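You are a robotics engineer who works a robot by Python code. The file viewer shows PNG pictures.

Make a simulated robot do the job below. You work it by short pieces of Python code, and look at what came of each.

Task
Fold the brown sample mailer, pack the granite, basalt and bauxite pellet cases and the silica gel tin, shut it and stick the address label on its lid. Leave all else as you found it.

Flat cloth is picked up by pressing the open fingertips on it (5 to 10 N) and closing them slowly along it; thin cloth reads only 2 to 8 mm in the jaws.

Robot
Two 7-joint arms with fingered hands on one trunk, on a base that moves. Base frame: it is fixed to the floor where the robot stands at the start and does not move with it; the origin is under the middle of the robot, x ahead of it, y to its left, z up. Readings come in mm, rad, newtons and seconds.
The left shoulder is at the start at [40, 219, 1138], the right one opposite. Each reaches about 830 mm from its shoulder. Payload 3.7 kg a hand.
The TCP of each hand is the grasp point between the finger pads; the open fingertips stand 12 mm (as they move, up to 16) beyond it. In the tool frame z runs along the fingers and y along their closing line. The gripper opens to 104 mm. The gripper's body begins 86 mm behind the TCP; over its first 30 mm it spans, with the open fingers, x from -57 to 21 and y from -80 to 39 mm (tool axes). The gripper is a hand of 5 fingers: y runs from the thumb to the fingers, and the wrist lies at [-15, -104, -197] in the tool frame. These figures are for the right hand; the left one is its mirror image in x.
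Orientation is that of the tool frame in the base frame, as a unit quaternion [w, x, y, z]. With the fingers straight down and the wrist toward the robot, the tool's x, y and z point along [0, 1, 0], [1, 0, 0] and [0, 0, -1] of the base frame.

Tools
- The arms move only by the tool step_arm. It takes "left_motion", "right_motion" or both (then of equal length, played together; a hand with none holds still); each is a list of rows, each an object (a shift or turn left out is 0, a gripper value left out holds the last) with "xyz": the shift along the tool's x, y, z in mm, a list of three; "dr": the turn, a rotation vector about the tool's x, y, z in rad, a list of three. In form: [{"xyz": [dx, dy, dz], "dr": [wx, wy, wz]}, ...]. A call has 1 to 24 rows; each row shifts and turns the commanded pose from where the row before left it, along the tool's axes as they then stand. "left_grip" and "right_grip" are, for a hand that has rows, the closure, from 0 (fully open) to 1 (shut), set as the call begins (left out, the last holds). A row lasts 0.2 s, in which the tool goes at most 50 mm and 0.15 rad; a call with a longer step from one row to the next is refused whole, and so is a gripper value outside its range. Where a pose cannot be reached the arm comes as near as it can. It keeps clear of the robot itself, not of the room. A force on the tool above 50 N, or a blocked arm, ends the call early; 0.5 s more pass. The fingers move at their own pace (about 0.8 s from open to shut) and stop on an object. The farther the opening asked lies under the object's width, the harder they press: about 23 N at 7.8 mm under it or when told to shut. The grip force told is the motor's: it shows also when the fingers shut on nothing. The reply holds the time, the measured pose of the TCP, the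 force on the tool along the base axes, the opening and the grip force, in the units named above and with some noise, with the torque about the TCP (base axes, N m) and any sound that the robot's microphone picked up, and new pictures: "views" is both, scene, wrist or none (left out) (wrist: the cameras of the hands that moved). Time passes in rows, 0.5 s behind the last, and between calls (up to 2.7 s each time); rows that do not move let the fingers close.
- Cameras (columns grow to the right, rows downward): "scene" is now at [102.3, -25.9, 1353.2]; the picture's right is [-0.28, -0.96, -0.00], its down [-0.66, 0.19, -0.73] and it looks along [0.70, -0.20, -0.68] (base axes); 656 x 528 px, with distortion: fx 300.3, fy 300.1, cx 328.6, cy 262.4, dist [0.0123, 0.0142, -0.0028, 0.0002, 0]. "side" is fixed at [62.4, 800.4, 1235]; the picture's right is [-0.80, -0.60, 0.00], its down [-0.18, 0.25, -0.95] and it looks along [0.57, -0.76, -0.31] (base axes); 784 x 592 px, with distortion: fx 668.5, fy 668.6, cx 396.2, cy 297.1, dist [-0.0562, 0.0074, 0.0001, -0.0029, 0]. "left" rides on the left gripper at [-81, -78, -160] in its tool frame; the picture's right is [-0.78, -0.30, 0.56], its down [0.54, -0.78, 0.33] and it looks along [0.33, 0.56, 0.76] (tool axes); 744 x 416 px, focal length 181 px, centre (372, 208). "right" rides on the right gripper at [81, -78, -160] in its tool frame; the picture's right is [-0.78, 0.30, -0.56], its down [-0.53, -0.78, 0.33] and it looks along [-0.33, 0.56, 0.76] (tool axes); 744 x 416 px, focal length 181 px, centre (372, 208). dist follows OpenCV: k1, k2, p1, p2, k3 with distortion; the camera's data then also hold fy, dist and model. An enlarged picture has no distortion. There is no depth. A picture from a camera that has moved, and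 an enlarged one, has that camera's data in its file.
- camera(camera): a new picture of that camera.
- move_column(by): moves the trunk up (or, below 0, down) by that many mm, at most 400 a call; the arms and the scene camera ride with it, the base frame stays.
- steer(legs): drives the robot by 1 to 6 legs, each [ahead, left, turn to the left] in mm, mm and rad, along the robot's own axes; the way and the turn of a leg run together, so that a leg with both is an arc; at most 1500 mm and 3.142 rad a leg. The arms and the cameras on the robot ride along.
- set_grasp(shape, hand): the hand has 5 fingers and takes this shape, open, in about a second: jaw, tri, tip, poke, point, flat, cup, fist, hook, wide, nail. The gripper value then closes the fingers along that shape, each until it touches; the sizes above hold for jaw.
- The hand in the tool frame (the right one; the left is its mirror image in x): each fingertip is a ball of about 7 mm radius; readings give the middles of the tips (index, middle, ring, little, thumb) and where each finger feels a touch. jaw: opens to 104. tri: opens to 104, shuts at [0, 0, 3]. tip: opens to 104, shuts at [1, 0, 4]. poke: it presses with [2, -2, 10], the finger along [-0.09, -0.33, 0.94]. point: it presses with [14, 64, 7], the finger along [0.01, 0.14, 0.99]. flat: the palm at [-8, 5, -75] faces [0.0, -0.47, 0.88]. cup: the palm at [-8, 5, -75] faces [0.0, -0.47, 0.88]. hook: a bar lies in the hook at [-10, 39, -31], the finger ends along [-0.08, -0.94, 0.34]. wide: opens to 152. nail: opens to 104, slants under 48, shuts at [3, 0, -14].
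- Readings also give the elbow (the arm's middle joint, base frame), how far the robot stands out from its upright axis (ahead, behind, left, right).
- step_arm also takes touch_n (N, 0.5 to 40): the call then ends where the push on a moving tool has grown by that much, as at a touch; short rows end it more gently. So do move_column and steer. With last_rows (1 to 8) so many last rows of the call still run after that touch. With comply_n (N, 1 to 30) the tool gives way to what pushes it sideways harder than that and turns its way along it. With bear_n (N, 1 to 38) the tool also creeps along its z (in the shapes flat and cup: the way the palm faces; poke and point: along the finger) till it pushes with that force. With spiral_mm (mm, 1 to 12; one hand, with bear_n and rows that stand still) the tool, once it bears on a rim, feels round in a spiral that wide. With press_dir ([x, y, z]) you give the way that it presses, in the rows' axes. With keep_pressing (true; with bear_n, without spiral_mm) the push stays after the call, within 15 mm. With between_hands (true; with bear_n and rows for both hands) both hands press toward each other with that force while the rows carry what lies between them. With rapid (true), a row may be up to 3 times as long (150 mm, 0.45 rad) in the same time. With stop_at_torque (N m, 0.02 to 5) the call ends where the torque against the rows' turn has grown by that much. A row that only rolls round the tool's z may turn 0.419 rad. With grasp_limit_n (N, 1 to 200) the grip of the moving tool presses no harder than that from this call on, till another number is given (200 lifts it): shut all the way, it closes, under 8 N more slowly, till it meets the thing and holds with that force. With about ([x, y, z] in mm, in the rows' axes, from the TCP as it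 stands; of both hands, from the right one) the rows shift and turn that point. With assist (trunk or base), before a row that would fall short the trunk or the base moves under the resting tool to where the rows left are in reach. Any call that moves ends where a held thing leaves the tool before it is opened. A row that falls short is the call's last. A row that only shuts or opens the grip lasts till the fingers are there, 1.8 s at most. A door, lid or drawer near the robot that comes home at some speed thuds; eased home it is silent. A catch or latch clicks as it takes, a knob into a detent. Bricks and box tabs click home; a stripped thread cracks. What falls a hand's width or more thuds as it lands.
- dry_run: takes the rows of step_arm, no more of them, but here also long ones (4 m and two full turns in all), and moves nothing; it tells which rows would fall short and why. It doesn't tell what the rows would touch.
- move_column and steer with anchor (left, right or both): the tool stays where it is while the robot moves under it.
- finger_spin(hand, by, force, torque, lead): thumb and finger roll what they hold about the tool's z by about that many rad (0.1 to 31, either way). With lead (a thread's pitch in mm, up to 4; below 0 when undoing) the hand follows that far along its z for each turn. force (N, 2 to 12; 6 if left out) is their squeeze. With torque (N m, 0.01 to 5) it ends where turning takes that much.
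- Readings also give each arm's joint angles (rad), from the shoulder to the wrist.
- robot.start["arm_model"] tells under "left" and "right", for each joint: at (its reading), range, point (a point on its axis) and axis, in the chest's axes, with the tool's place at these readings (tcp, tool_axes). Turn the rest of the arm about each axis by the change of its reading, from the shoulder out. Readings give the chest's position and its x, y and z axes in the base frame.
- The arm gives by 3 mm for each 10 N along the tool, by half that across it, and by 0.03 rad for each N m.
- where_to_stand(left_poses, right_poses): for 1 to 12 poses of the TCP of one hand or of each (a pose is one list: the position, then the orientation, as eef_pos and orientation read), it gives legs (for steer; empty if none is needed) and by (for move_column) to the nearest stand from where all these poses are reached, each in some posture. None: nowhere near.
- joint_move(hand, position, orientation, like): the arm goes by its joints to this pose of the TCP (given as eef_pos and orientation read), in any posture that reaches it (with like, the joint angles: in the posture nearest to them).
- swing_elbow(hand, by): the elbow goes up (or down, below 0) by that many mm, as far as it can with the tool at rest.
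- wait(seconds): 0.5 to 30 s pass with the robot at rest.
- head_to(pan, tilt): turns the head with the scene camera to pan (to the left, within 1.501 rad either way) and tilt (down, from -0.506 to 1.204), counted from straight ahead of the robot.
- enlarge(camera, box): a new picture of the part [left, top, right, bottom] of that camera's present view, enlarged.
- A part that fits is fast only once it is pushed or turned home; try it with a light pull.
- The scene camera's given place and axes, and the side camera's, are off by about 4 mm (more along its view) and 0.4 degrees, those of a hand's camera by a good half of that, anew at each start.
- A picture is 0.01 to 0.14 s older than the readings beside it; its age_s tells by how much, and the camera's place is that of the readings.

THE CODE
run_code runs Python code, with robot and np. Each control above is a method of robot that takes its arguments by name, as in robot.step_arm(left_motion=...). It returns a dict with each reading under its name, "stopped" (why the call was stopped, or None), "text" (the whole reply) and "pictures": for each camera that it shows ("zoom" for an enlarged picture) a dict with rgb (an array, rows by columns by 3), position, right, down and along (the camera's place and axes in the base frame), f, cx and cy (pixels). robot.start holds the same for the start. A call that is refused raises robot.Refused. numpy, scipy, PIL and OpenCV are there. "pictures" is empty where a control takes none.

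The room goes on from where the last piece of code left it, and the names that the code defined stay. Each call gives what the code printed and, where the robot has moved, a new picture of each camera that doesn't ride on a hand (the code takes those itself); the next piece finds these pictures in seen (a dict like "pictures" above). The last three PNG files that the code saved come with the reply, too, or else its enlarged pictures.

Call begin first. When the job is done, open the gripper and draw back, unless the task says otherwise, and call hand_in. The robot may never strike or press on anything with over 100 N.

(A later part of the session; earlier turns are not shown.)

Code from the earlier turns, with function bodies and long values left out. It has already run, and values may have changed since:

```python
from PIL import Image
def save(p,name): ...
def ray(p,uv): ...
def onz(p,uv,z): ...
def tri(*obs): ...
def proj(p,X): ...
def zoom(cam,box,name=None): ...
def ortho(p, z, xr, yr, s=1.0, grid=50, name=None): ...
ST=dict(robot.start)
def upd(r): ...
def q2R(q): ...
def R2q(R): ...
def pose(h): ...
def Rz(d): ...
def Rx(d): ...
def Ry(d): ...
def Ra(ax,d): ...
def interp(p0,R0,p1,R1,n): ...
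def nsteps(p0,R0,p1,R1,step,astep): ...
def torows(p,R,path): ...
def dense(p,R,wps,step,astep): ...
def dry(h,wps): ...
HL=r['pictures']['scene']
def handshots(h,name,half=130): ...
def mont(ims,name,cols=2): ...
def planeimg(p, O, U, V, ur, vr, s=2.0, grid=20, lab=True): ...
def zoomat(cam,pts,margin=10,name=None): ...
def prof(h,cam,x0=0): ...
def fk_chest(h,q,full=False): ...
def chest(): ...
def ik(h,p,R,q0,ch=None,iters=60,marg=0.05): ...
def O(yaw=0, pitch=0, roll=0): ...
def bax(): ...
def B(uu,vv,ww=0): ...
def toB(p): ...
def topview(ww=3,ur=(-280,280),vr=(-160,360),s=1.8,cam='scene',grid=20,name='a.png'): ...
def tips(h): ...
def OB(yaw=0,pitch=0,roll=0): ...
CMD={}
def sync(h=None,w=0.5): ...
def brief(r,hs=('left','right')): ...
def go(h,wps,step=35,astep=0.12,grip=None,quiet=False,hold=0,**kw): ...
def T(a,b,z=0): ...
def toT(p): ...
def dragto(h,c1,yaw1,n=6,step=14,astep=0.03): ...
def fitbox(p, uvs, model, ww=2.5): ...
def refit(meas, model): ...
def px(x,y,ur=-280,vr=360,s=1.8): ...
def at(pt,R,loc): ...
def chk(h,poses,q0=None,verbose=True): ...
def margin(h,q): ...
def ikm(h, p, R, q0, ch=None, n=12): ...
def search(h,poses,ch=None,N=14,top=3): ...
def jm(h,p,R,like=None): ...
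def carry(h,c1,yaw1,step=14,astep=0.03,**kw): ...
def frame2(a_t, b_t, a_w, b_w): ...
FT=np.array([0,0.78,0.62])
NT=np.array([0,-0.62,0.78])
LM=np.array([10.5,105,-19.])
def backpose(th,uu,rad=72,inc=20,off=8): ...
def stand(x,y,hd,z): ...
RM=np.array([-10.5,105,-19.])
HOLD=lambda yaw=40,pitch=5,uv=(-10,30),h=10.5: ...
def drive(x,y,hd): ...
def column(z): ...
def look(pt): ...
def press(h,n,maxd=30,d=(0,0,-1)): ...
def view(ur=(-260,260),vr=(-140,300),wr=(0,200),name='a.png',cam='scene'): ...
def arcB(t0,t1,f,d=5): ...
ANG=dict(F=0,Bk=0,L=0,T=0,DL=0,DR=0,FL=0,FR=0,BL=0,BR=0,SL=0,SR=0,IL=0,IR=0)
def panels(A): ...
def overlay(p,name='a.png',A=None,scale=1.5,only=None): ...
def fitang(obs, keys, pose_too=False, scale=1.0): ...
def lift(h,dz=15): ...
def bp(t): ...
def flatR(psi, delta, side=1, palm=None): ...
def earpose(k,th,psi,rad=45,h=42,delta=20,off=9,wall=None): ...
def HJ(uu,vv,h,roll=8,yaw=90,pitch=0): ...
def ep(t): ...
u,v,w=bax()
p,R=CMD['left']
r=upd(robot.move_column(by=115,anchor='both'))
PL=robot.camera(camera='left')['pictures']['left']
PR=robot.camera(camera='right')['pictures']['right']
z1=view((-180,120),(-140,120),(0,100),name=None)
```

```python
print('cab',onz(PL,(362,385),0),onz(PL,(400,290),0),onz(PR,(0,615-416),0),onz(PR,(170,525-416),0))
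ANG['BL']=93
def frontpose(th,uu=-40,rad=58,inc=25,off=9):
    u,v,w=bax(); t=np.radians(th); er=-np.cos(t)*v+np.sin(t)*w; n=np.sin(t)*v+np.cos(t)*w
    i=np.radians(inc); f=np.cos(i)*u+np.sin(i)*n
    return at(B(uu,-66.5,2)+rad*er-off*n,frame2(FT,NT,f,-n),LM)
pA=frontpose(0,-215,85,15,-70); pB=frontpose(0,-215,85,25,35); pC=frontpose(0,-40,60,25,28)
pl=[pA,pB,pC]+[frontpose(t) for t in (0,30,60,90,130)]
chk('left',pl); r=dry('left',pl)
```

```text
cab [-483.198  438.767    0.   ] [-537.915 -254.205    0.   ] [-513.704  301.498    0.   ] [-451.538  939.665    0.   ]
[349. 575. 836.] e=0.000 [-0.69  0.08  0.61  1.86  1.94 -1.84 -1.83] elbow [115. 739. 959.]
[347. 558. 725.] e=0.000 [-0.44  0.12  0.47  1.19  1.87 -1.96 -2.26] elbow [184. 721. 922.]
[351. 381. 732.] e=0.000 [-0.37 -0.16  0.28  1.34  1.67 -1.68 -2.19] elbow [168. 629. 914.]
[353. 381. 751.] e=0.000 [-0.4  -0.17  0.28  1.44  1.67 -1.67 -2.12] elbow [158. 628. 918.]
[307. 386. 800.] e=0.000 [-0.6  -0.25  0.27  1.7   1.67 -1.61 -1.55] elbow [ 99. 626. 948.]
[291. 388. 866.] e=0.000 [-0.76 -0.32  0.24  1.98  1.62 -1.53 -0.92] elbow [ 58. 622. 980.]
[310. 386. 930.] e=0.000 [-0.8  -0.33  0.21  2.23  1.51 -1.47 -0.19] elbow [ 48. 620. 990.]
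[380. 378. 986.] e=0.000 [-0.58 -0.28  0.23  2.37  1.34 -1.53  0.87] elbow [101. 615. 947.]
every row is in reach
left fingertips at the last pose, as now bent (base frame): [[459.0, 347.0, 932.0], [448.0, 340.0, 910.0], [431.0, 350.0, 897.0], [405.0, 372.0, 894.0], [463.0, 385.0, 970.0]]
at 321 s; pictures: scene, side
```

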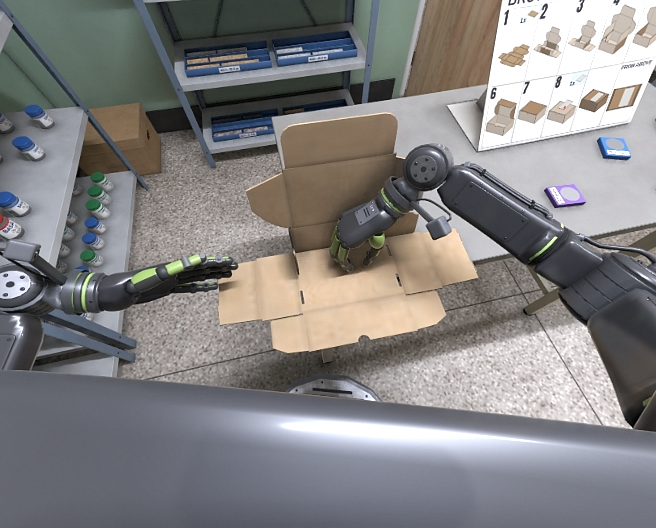

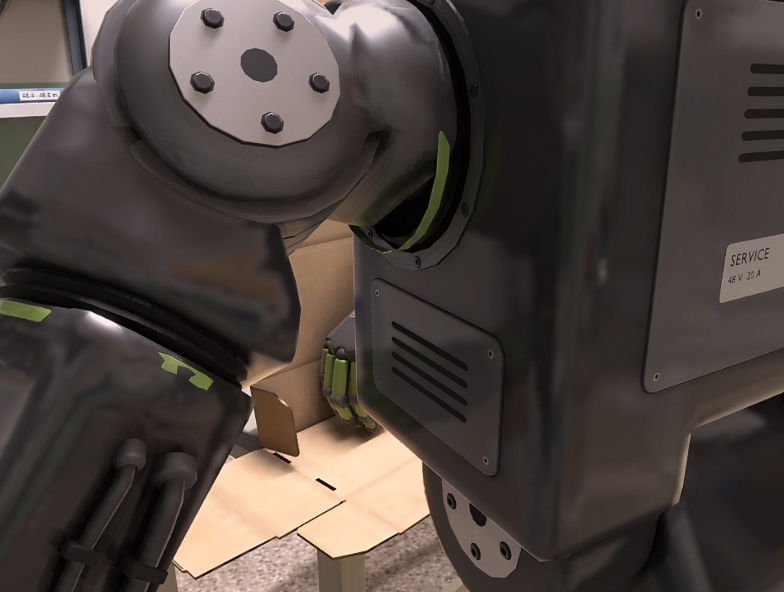

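```python
r=go('left',[pA],step=25); r=go('left',[pB],step=20); sync('left'); r=go('left',[pC],step=20)
print([np.round(toB(t),1) for t in tips('left')], ST['left_joint angles'])
r=go('left',arcB(-15,25,frontpose),step=10,hold=3)
r=go('left',arcB(25,60,frontpose),step=12,hold=3)
ANG['F']=60; z1=view((-200,170),(-140,120),(0,100),name=None); overlay(z1,'a.png')
```

```text
L p=[348.8 576.1 837. ] F=[1.1 0.3 0.4] gap=0.0 gf=0.1 |  right_touch: [-, [-14.6, 15.9, 12.5], -, -, -]
     err [0.1 1.1 0.7] 0.3
L p=[346.4 558.  724.2] F=[0.  0.4 0. ] gap=0.0 gf=0.2 |  right_touch: [-, [-15.0, 14.9, 11.9], -, -, -]
     err [-0.3  0.2 -0.4] 0.3
L p=[350.4 380.8 731.5] F=[0.3 0.9 0.6] gap=0.0 gf=0.1 |  right_touch: [-, [-15.2, 15.4, 11.6], -, -, -]
     err [-0.7 -0.3 -0.1] 0.3
[array([ -48.1, -149.5,  -31.6]), array([ -40.1, -126.8,  -24.6]), array([ -47.7, -104.7,  -30.8]), array([-67.1, -83.3, -47.9]), array([ -86.3, -177.8,  -57.3])] [-0.379, 0.197, -0.206, 1.325, 2.149, -1.325, -2.325]
L p=[310.8 385.9 790. ] F=[-1.6 -0.7 -4.7] gap=0.0 gf=0.1 |  left_mean force: [-1.46, -0.93, -3.53] / left_touch: [-, [7.2, 111.8, -22.0], -, -, -] / right_mean force: [-0.1, -0.05, 15.33] / right_touch: [-, [-15.4, 14.6, 11.9], -, -, [-1.4, -20.0, 11.8]]
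     err [-1.8  0.3  0. ] 0.5
L p=[289.8 388.7 866.1] F=[-2.4 -1.8 -1.9] gap=0.0 gf=0.0 |  left_mean force: [-2.96, 0.35, -2.31] / left_touch: [-, [7.1, 115.3, -19.0], -, -, -] / right_mean force: [1.39, -1.4, 12.83] / right_touch: [-, [-16.2, 16.4, 11.0], -, -, -]
     err [-1.4  0.6  0.5] 0.8
at 336 s; pictures: scene, side, a.png
```

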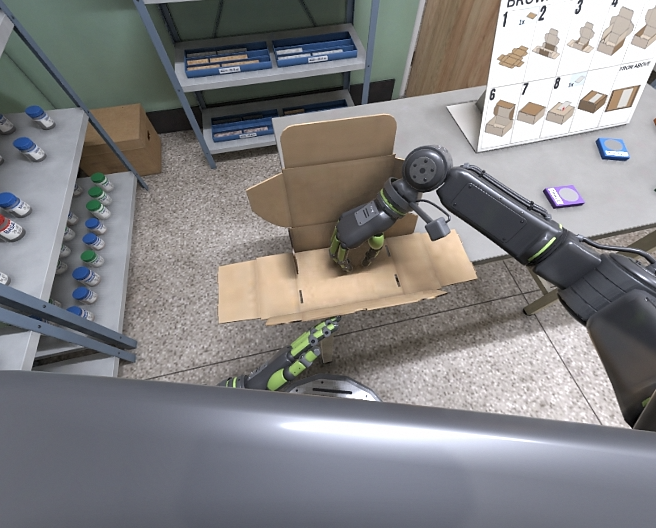

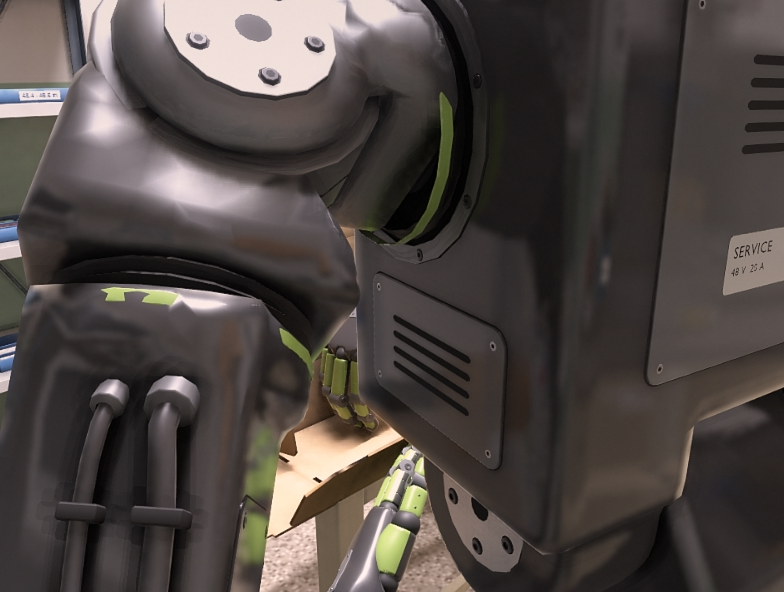

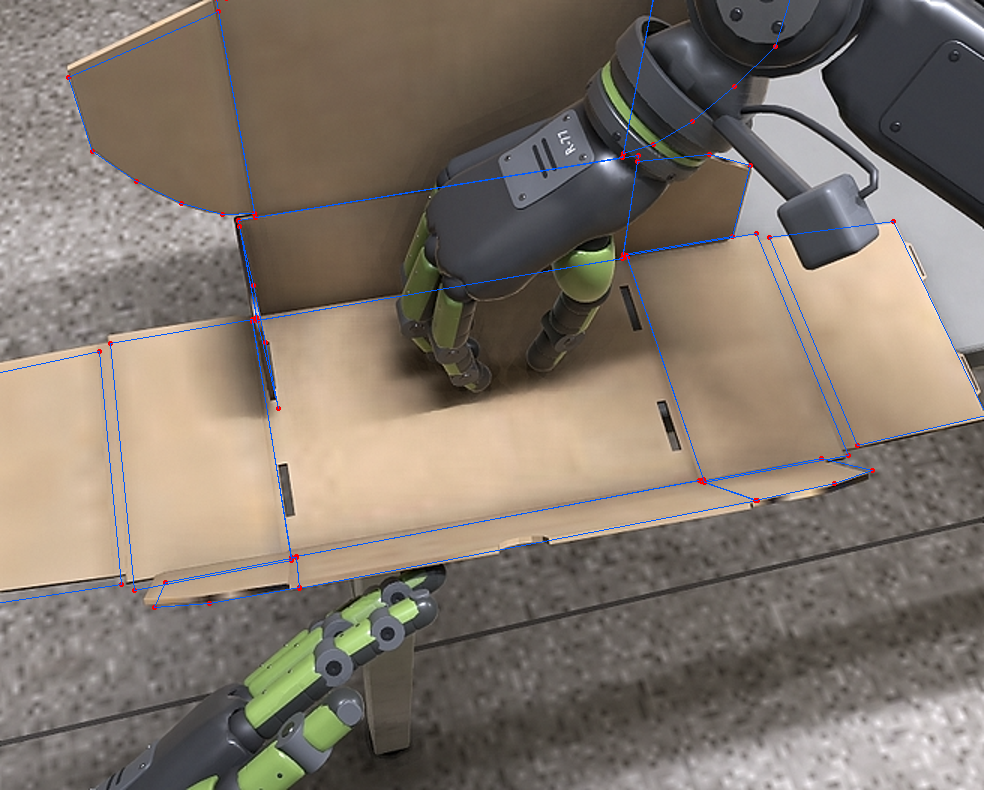

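```python
fp=lambda t: frontpose(t,inc=np.interp(t,[60,100],[25,20]))
r=go('left',arcB(60,100,fp),step=12,hold=3)
r=go('left',arcB(100,132,fp,4),step=12,hold=3)
ANG['F']=130; z1=view((-200,170),(-140,120),(0,100),name=None); overlay(z1,'a.png')
r=go('left',arcB(132,65,fp),step=12,hold=3)
ANG['F']=90; z1=view((-200,170),(-140,120),(0,100),name=None); overlay(z1,'b.png')
```

```text
L p=[327.6 393.1 950.1] F=[-3.   0.4  0. ] gap=0.0 gf=0.1 |  left_mean force: [-2.69, -0.22, -0.36] / left_touch: [-, [11.3, 114.0, -26.4], -, -, -] / right_mean force: [1.67, -0.22, 12.14] / right_touch: [-, [-14.3, 13.7, 10.8], -, -, -]
     err [-0.3  0.4  1.8] 0.9
L p=[386.1 385.5 987. ] F=[-2.  -0.4  4. ] gap=0.0 gf=0.0 |  left_mean force: [-2.39, 0.15, 3.08] / left_touch: [-, [6.9, 113.2, -17.4], -, -, -] / right_mean force: [1.56, 0.05, 11.57] / right_touch: [-, [-15.2, 14.7, 11.0], -, -, -]
     err [-1.5 -0.1  1.5] 0.7
L p=[293.4 389.  879.9] F=[-0.3  1.2 -0.4] gap=0.0 gf=0.1 |  left_mean force: [-0.05, -0.05, 0.12] / right_mean force: [1.84, -0.18, 11.1] / right_touch: [-, [-16.0, 14.8, 11.5], -, -, -]
     err [ 1.  -0.1  2.8] 0.3
at 345 s; pictures: scene, side, a.png, b.png
```

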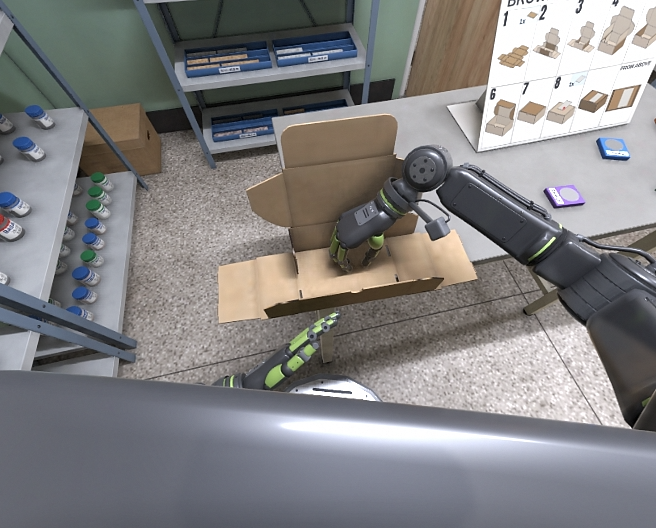

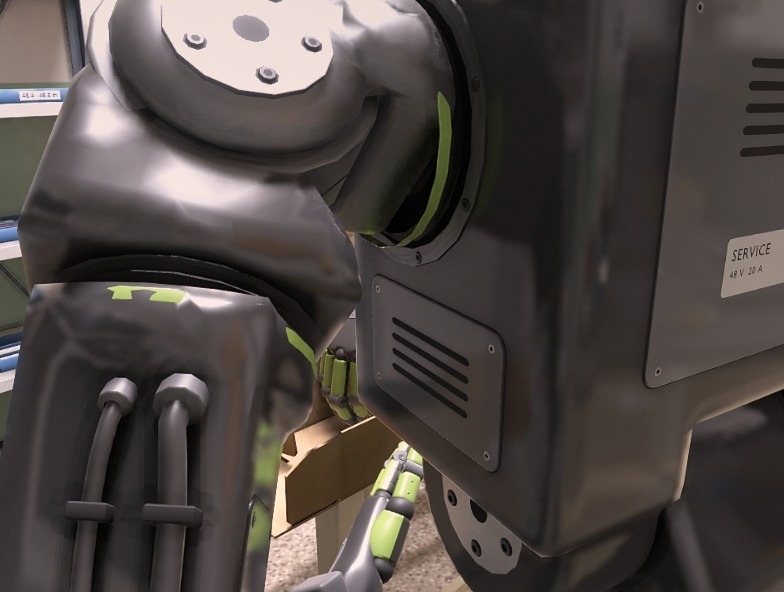

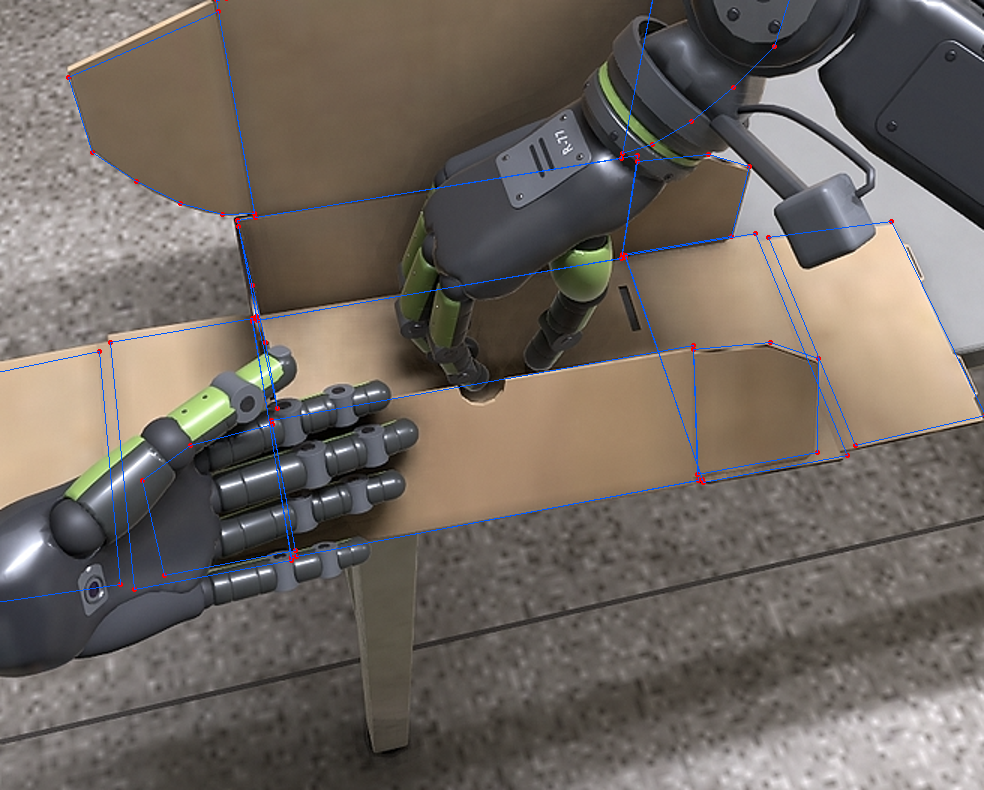

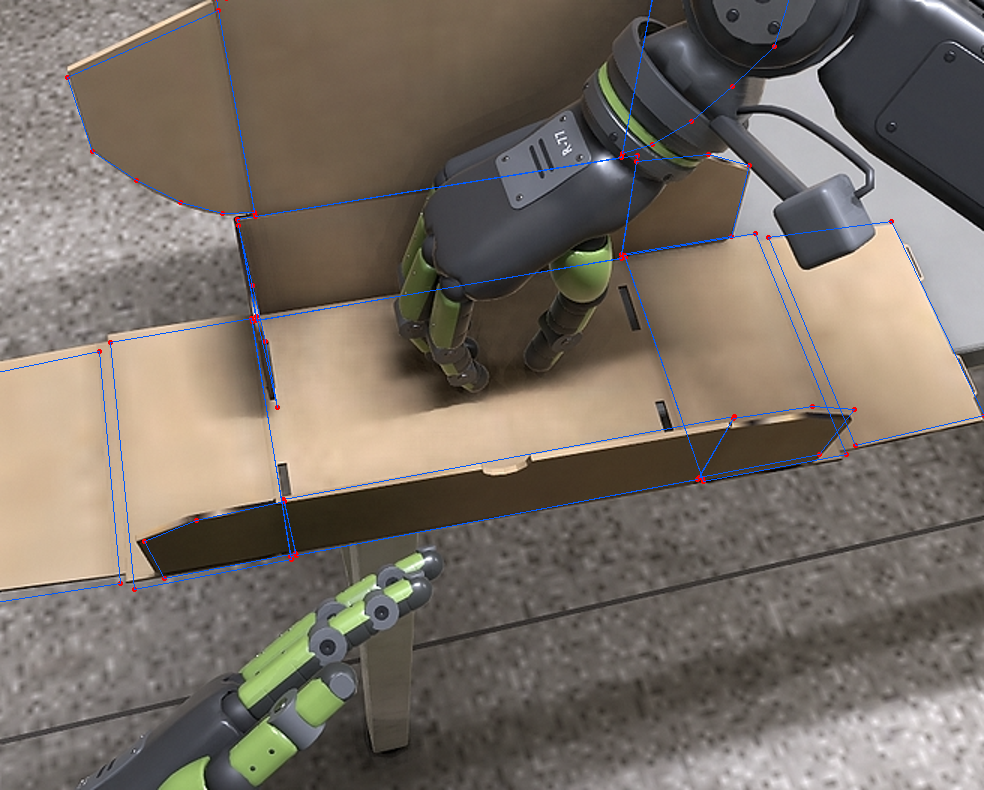

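```python
fitang([(z1,(276,501),'F',1),(z1,(730,423),'F',2),(z1,(109,335),'SL',2),(z1,(755,235),'SR',2),(z1,(891,224),'IR',2),(z1,(845,458),'SR',1),(z1,(253,316),'base',3)],['F'],True,scale=1.5)
def ep(t): return earpose('FL',t,np.interp(t,[0,45,90,138],[25,20,5,-2]),wall=np.interp(t,[0,30,90,138],[89,93,91,86]))
p,R=CMD['left']
r=go('left',[(p-20*v-40*u,R),ep(-30)],step=20)
r=go('left',arcB(-30,45,ep,8),step=12,hold=3)
r=go('left',arcB(45,90,ep,8),step=12,hold=3)
ANG['FL']=90; z1=view((-200,170),(-140,120),(0,100),name=None); overlay(z1,'a.png')
```

```text
{'F': 87.8} res [ 1.2 -0.6  0.5  0.3  0.   0.3  0.2  0.1  0.7  0.5 -1.3 -0.3 -1.5 -0.1] {'c': array([480.771, 296.884, 860.   ]), 'yaw': np.float64(-7.617224563451106)}
L p=[307.1 481.7 937.3] F=[-0.2 -0.2 -0.1] gap=0.0 gf=0.0 |  right_touch: [-, [-15.2, 15.3, 12.0], -, -, -]
     err [ 0.3  2.4 -0.1] 0.1
L p=[369.5 483.8 937.5] F=[-1.   0.5  0.7] gap=0.0 gf=0.0 |  left_mean force: [-1.68, 0.84, -0.29] / left_touch: [-, [6.4, 115.6, -19.8], -, -, -] / right_mean force: [0.17, -0.35, 12.22] / right_touch: [-, [-15.9, 15.1, 10.5], -, -, -]
     err [1.  0.4 0.7] 0.4
L p=[397.6 475.  937. ] F=[-0.8  1.4  0.9] gap=0.0 gf=0.1 |  left_mean force: [-0.12, 0.9, 0.0] / left_touch: [-, [5.9, 113.7, -17.9], -, -, -] / right_mean force: [-0.06, -0.55, 12.89] / right_touch: [-, [-15.2, 14.9, 10.9], -, -, -]
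     err [ 0.2  0.7 -0.1] 0.4
at 354 s; pictures: scene, side, a.png
```

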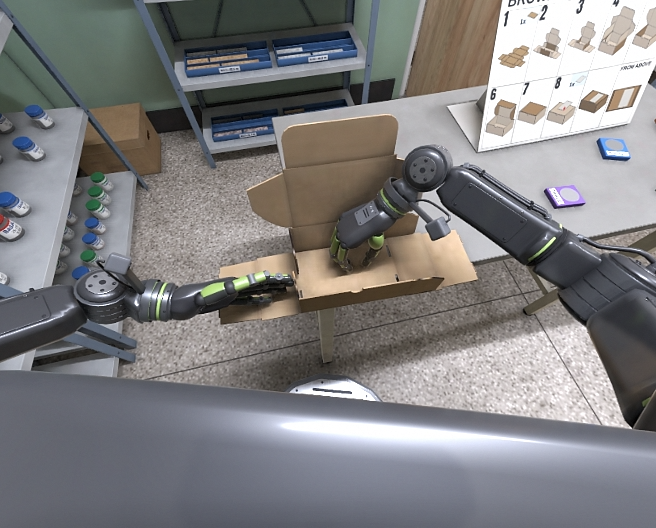

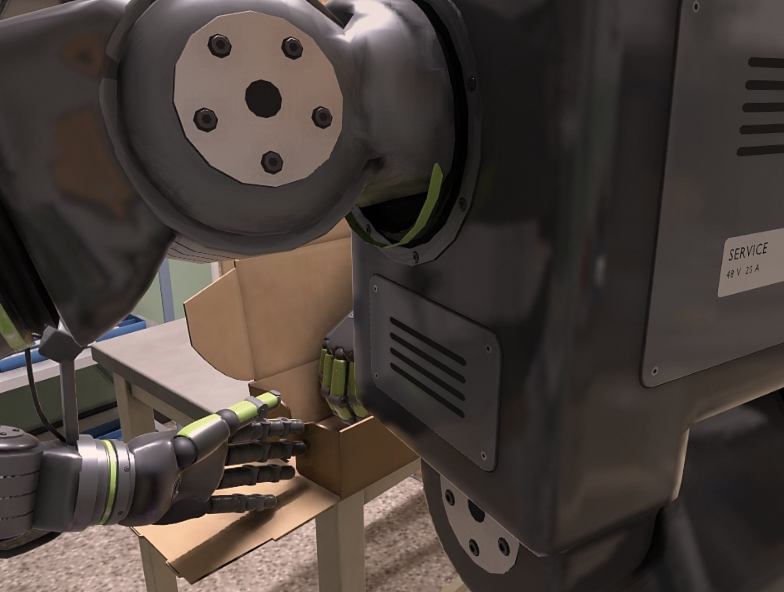

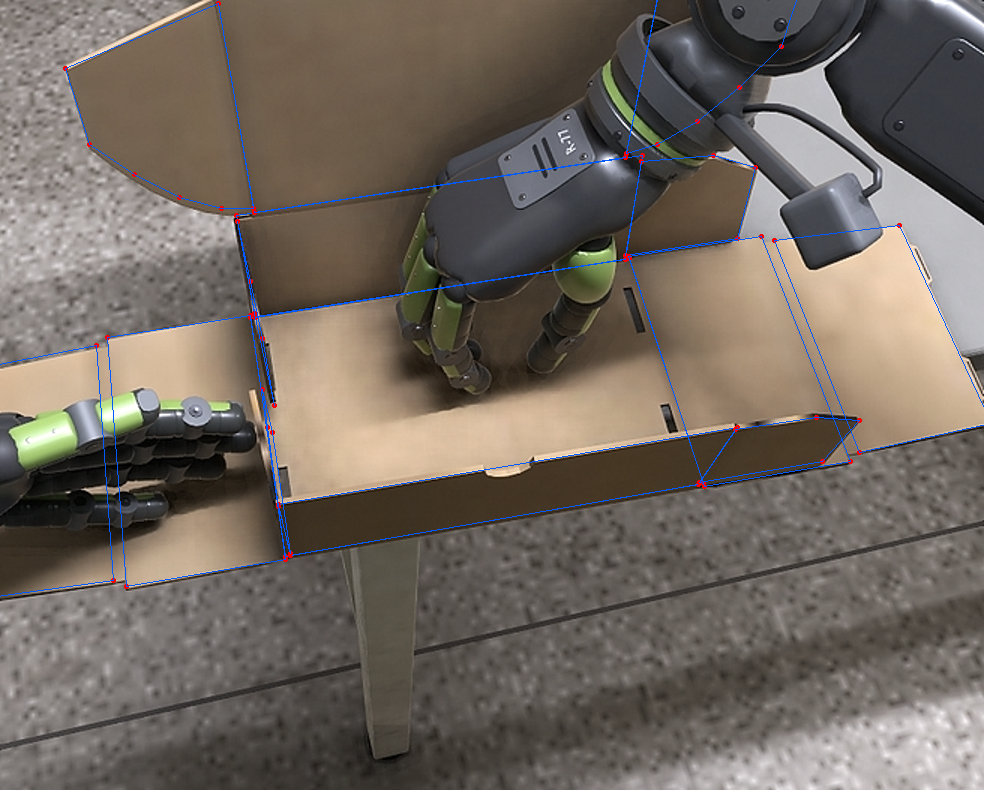

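```python
r=go('left',arcB(90,139,ep,6),step=12,hold=3)
ANG['FL']=134; z1=view((-160,60),(-100,100),(0,80),name=None); overlay(z1,'a.png')
r=go('left',arcB(139,80,ep,8),step=12,quiet=True)
p,R=CMD['left']
r=go('left',(p-90*u+20*w,R),step=20)
ANG['FL']=92; z1=view((-160,60),(-100,100),(0,80),name=None); overlay(z1,'b.png')
```

```text
L p=[388.9 448.3 940.4] F=[0.4 0.8 1.2] gap=0.0 gf=0.1 |  left_mean force: [0.46, 0.98, 0.17] / left_touch: [-, [9.4, 108.6, -15.2], -, -, -] / right_mean force: [0.02, -0.59, 13.37] / right_touch: [-, [-15.5, 15.1, 11.8], -, -, -]
     err [0.1 0.2 0. ] 0.4
L p=[402.1 567.5 957.6] F=[-0.3 -0.3 -0.3] gap=0.0 gf=0.1 |  right_touch: [-, [-15.4, 15.1, 12.9], -, -, -]
     err [-1.2  0.5  0.7] 0.4
at 361 s; pictures: scene, side, a.png, b.png
```

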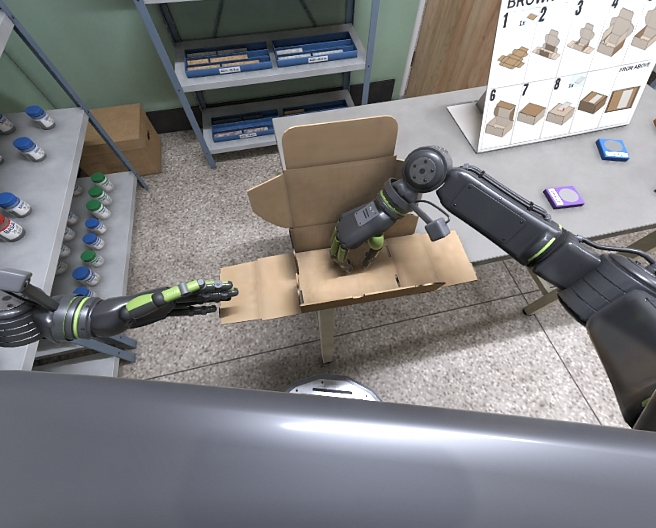

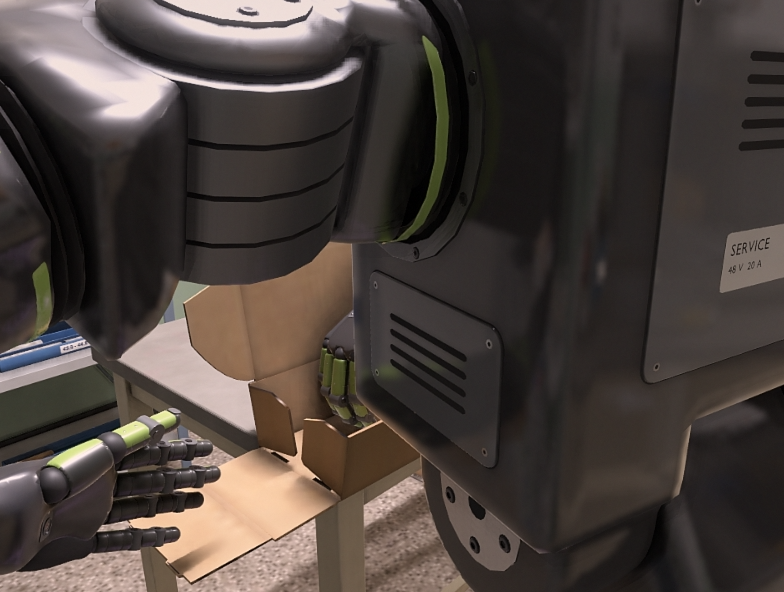

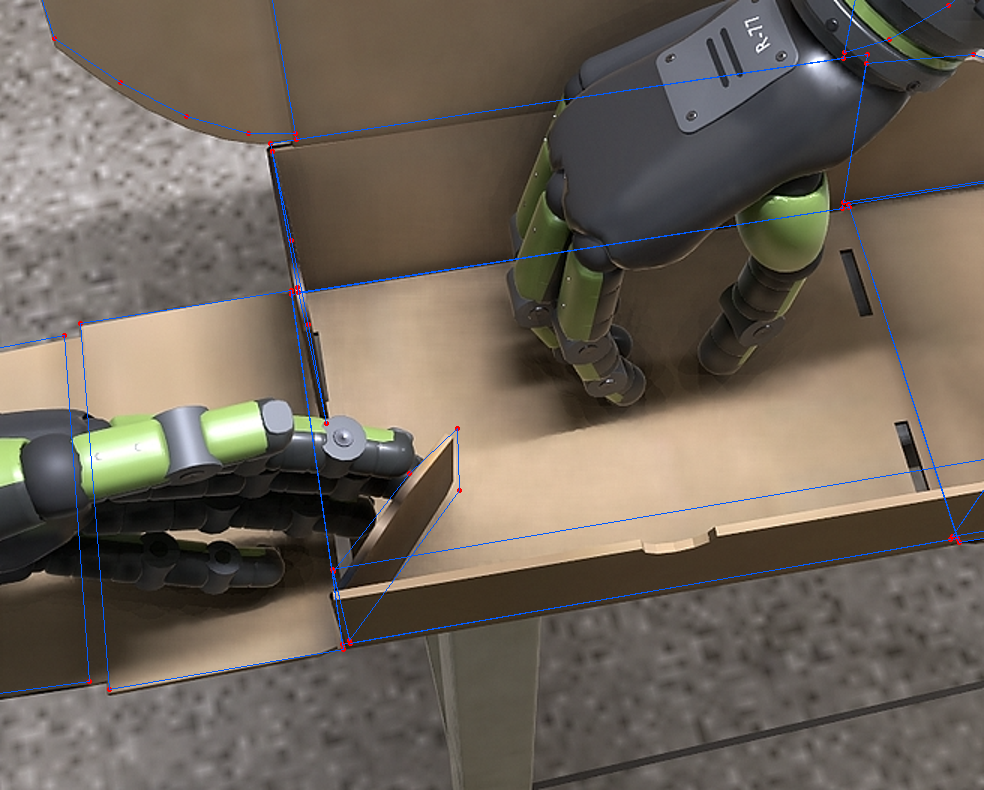

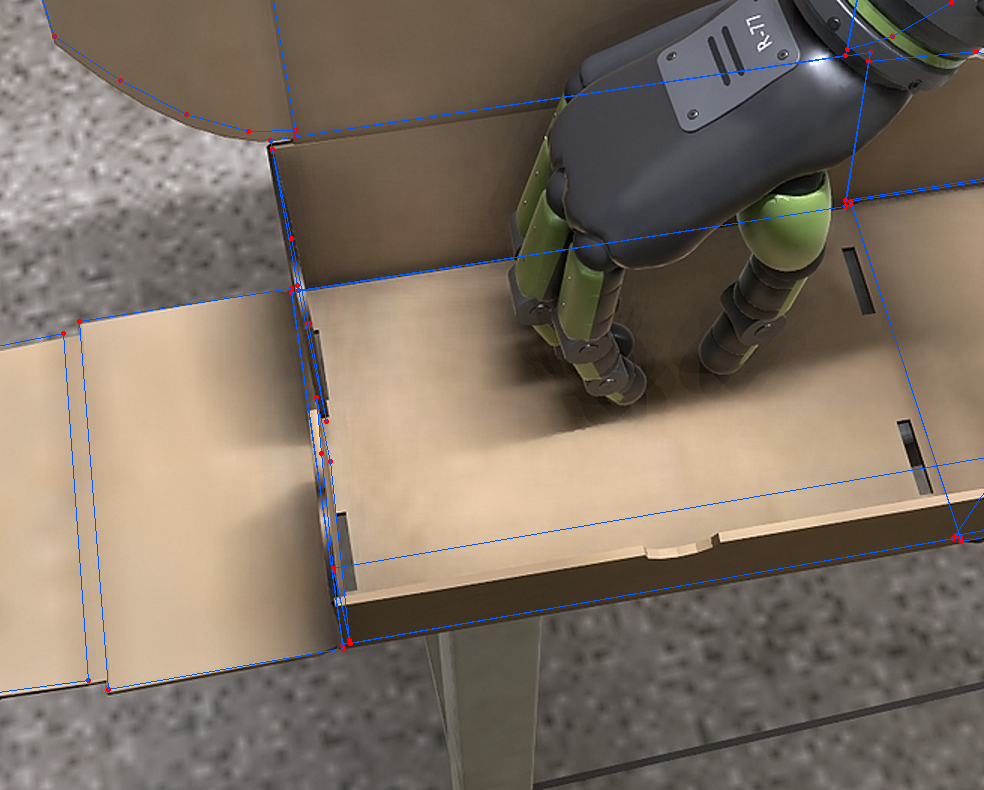

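```python
fitang([(z1,(336,603),'F',1)],['F'],scale=1.5)
p,R=CMD['left']
r=go('left',[(p-130*v-10*w,R),fp(60)],step=25)
r=go('left',arcB(60,88,fp,4),step=12,hold=4)
r=go('left',arcB(88,95,fp,2),step=12,hold=4)
ANG['F']=90; z1=view((-160,60),(-100,100),(0,80),name=None); overlay(z1,'a.png')
r=go('left',arcB(95,60,fp,5),step=12,hold=3)
z1=view((-160,60),(-100,100),(0,80),name=None); overlay(z1,'b.png')
```

```text
{'F': 79.7} res [ 1.5 -0.2] 
L p=[293.4 392.7 868.9] F=[-0.2  0.8  0.3] gap=0.0 gf=0.0 |  right_touch: [-, [-15.4, 15.6, 12.1], -, -, -]
     err [-1.1  0.4  3.3] 0.4
L p=[315.5 395.6 929.5] F=[ 0.3  0.5 -0.2] gap=0.0 gf=0.0 |  left_mean force: [0.06, 0.14, 0.0] / right_mean force: [1.38, 0.29, 12.16] / right_touch: [-, [-15.2, 15.4, 11.3], -, -, -]
     err [ 1.3 -0.3  2.9] 0.4
L p=[323.3 395.  942.1] F=[-2.  -0.3 -0.5] gap=0.0 gf=0.1 |  left_mean force: [-2.18, 0.54, 0.28] / left_touch: [-, [8.1, 109.6, -24.5], -, -, -] / right_mean force: [1.9, 0.12, 12.03] / right_touch: [-, [-15.3, 15.1, 11.1], -, -, -]
     err [-0.3 -1.2  2.4] 0.9
L p=[293.8 393.5 867.9] F=[ 0.3  0.  -0.2] gap=0.0 gf=0.1 |  left_mean force: [-0.2, 0.11, -0.03] / right_mean force: [2.22, 0.53, 11.73] / right_touch: [-, [-14.7, 14.8, 12.1], -, -, -]
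     err [-0.7  1.2  2.3] 0.4
at 372 s; pictures: scene, side, a.png, b.png
```

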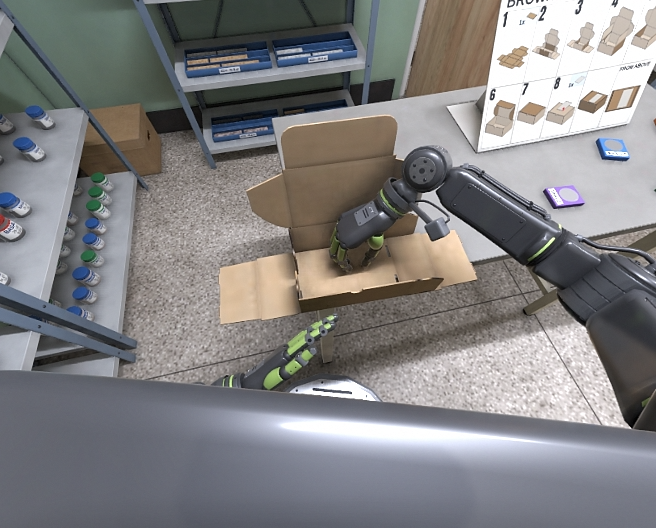

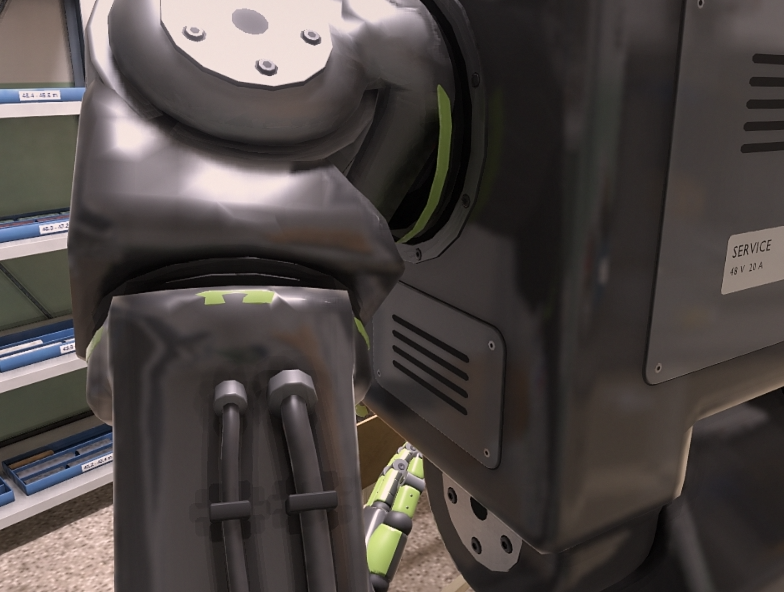

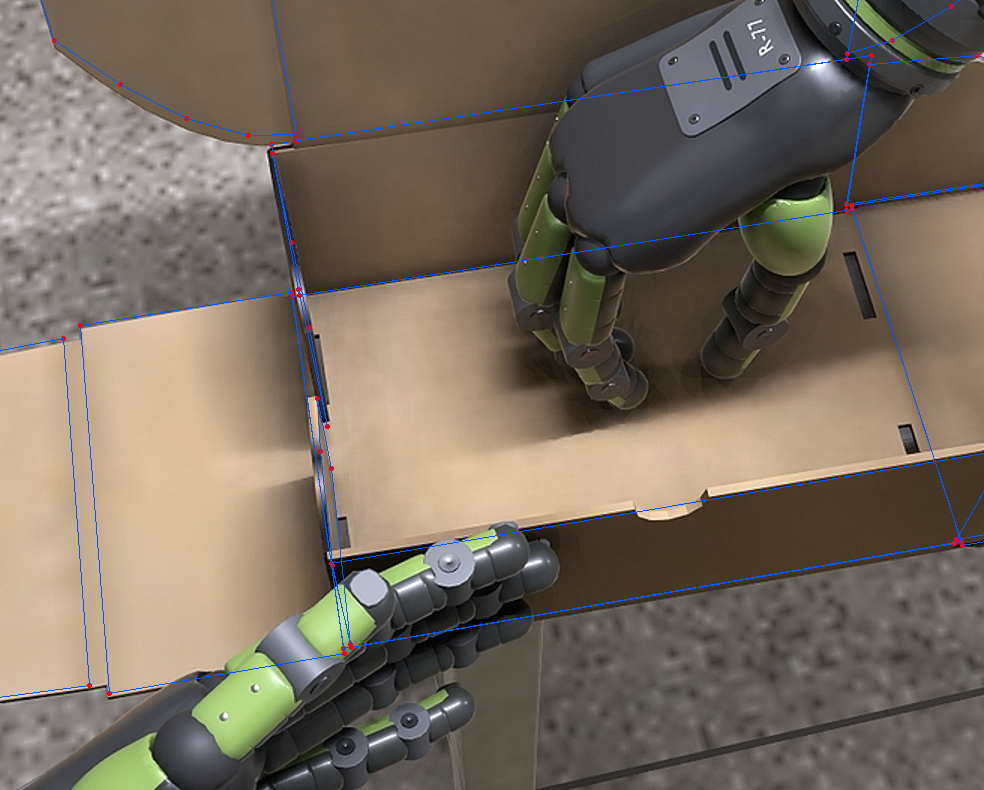

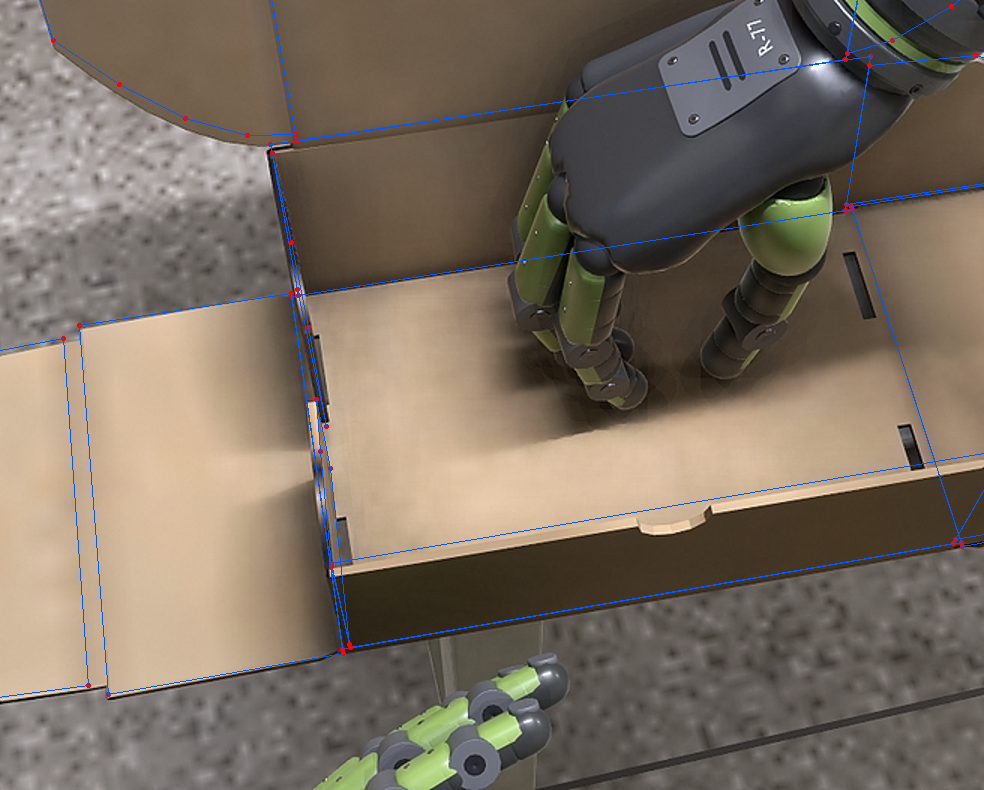

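```python
ANG['F']=88
lift('right',12)
r=go('right',[HJ(45,2,24,roll=4)],step=6,grip=0.88,quiet=True)
r=go('right',[HJ(60,2,21,roll=4)],step=6,quiet=True)
press('right',16)
print([np.round(toB(t),1) for t in tips('right')])
z1=view((-260,260),(-100,100),(0,200),name=None); ANG['Bk']=84; overlay(z1,'a.png')
def sidepose(th,side=-1,vv=-10,rad=62,inc=25,psi=20,off=10.5):
    u,v,w=bax(); t=np.radians(th); er=side*np.cos(t)*u+np.sin(t)*w; n=-side*np.sin(t)*u+np.cos(t)*w
    i,ps=np.radians([inc,psi]); f=np.cos(i)*(-side*np.cos(ps)*u+np.sin(ps)*v)+np.sin(i)*w
    return at(B(side*103,vv,2)+rad*er-off*n,frame2(FT,NT,f,-w),LM if side<0 else RM)
sp=lambda t: sidepose(t,inc=np.interp(t,[0,30,90],[25,18,0]))
pl=[frontpose(30,-70,75,25,30),sidepose(-25,vv=-140),sidepose(-25),sp(0),sp(45),sp(90)]
chk('left',pl); r=dry('left',pl)
```

```text
R p=[475.4 237.4 875.5] F=[-1.4 -0.5  0.2] gap=12.9 gf=0.1 |  stopped in row 5 (right hand): the force on the tool changed by as much as was asked; the commanded pose now lies on the row's line, as far along as the tool got
     err [ 0.6  0.3 24.5] 0.2
R p=[474.8 237.9 874.6] F=[-0.1 -0.5 14.5] gap=11.7 gf=0.1 |  right_touch: [-, [-15.1, 9.9, 10.6], -, -, [2.8, -17.0, 12.3]]
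     err [-0.6  0.5  7.7] 0.6
R p=[475.5 237.7 874.3] F=[-1.7 -1.4 15.6] gap=13.3 gf=0.1 |  right_touch: [-, [-14.6, 10.6, 10.8], -, -, [3.9, -16.2, 11.5]]
     err [0.1 0.3 8.4] 0.6
R p=[475.2 237.8 874.3] F=[-2.5 -0.5 17.1] gap=13.3 gf=0.0 |  left_mean force: [-0.18, 0.22, -0.1] / right_mean force: [-2.33, -0.5, 16.35] / right_touch: [-, [-14.8, 10.4, 10.9], -, -, [4.0, -17.1, 11.4]]
[array([45.9, -4.3, 10.7]), array([45.9, 12.8, 10.7]), array([44.5, 29.4, 13.1]), array([42.7, 46.1, 23.9]), array([72.9,  2.5, 11. ])]
[289. 423. 790.] e=0.000 [-0.68  0.16 -0.05  1.65  2.08 -1.31 -1.74] elbow [125. 748. 961.]
[346. 496. 724.] e=0.000 [-0.62  0.09  0.2   1.31  2.19 -1.51 -2.45] elbow [132. 726. 949.]
[475. 479. 724.] e=0.000 [-0.31  0.18  0.19  1.16  2.19 -1.45 -2.29] elbow [225. 715. 915.]
[476. 489. 749.] e=0.000 [-0.37  0.19  0.21  1.3   2.21 -1.41 -2.21] elbow [210. 728. 922.]
[470. 497. 804.] e=0.000 [-0.57  0.28  0.22  1.77  2.08 -1.13 -1.91] elbow [172. 774. 952.]
[461. 477. 844.] e=0.000 [-0.67  0.45  0.12  2.13  1.75 -0.81 -1.47] elbow [180. 823. 982.]
every row is in reach
left fingertips at the last pose, as now bent (base frame): [[463.0, 416.0, 922.0], [487.0, 410.0, 925.0], [507.0, 424.0, 923.0], [522.0, 453.0, 915.0], [426.0, 453.0, 916.0]]
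at 382 s; pictures: scene, side, a.png
```

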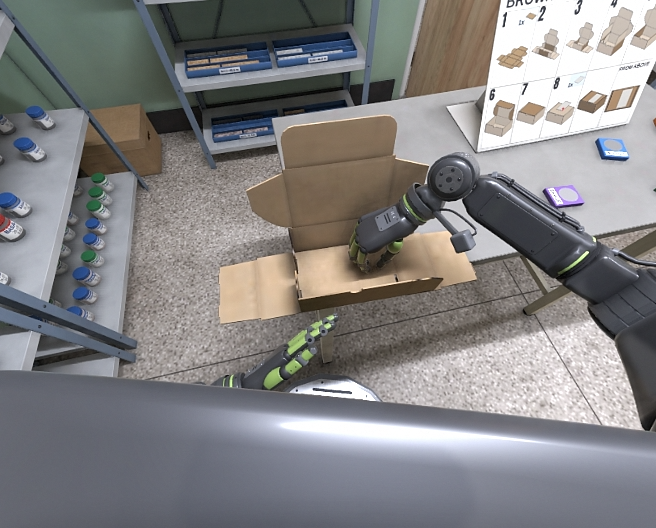

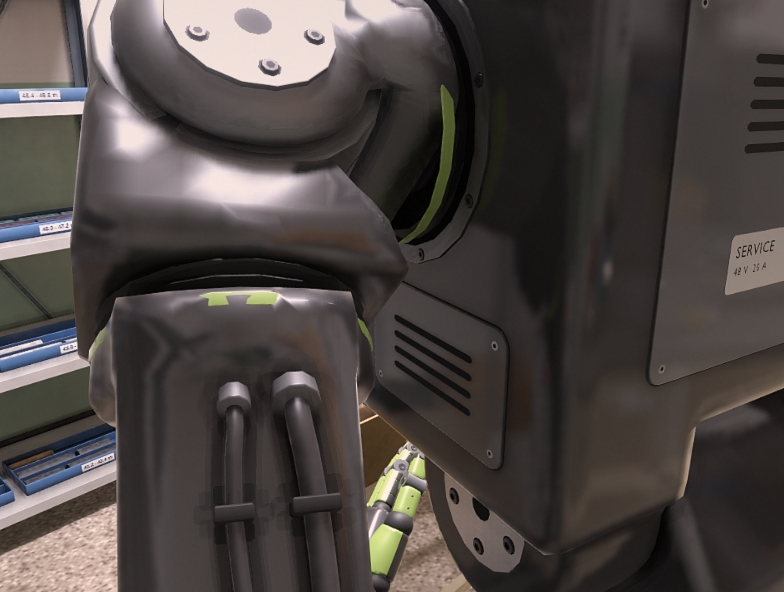

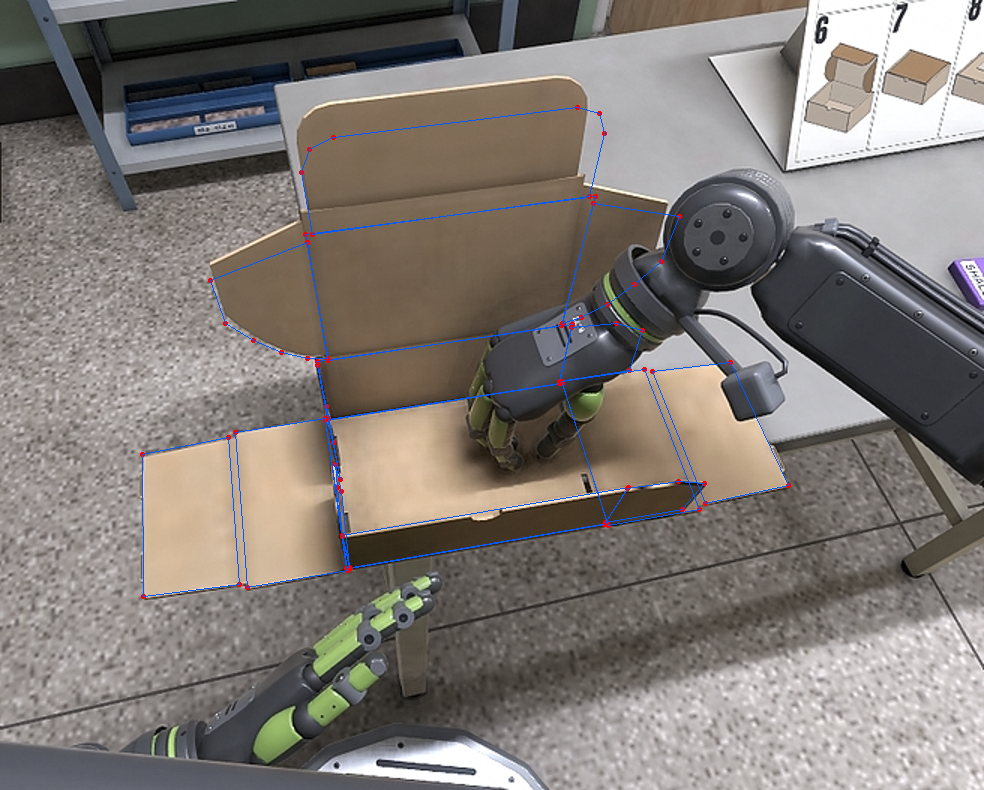

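```python
ANG['Bk']=79.5
r=go('left',pl[:2],step=20); sync('left'); r=go('left',pl[2:3],step=20)
r=go('left',arcB(-25,45,sp,6),step=12,hold=3)
r=go('left',arcB(45,72,sp,4),step=12,hold=3)
ANG['SL']=72; z1=view((-220,60),(-100,100),(0,160),name=None); overlay(z1,'a.png')
```

```text
L p=[343.6 496.6 724.9] F=[0.3 0.1 0.4] gap=0.0 gf=0.0 |  right_touch: [-, [-14.9, 10.3, 10.7], -, -, [3.3, -17.5, 11.8]]
     err [-2.3  0.8  1.1] 0.6
L p=[475.  480.1 725.6] F=[ 1.1 -0.7  0.5] gap=0.0 gf=0.0 |  right_touch: [-, [-14.8, 9.2, 10.7], -, -, [3.4, -16.6, 12.2]]
     err [0.3 1.6 1.8] 0.1
L p=[472.4 499.  805. ] F=[ 0.7  0.6 -1.6] gap=0.0 gf=0.1 |  left_mean force: [0.31, 0.69, -1.8] / left_touch: [-, [5.7, 114.4, -21.3], -, -, -] / right_mean force: [-2.62, -2.37, 17.39] / right_touch: [-, [-15.9, 10.4, 10.7], -, -, [4.1, -16.8, 12.2]]
     err [2.  1.6 1. ] 0.1
L p=[464.7 488.5 831.8] F=[ 0.4  0.9 -0.7] gap=0.0 gf=0.1 |  left_mean force: [-0.46, 1.11, -0.71] / left_touch: [-, [6.8, 114.4, -18.7], -, -, -] / right_mean force: [-2.76, -2.78, 17.13] / right_touch: [-, [-14.6, 11.4, 11.1], -, -, [4.9, -17.1, 11.1]]
     err [-0.   0.5  0.6] 0.8
at 393 s; pictures: scene, side, a.png
```

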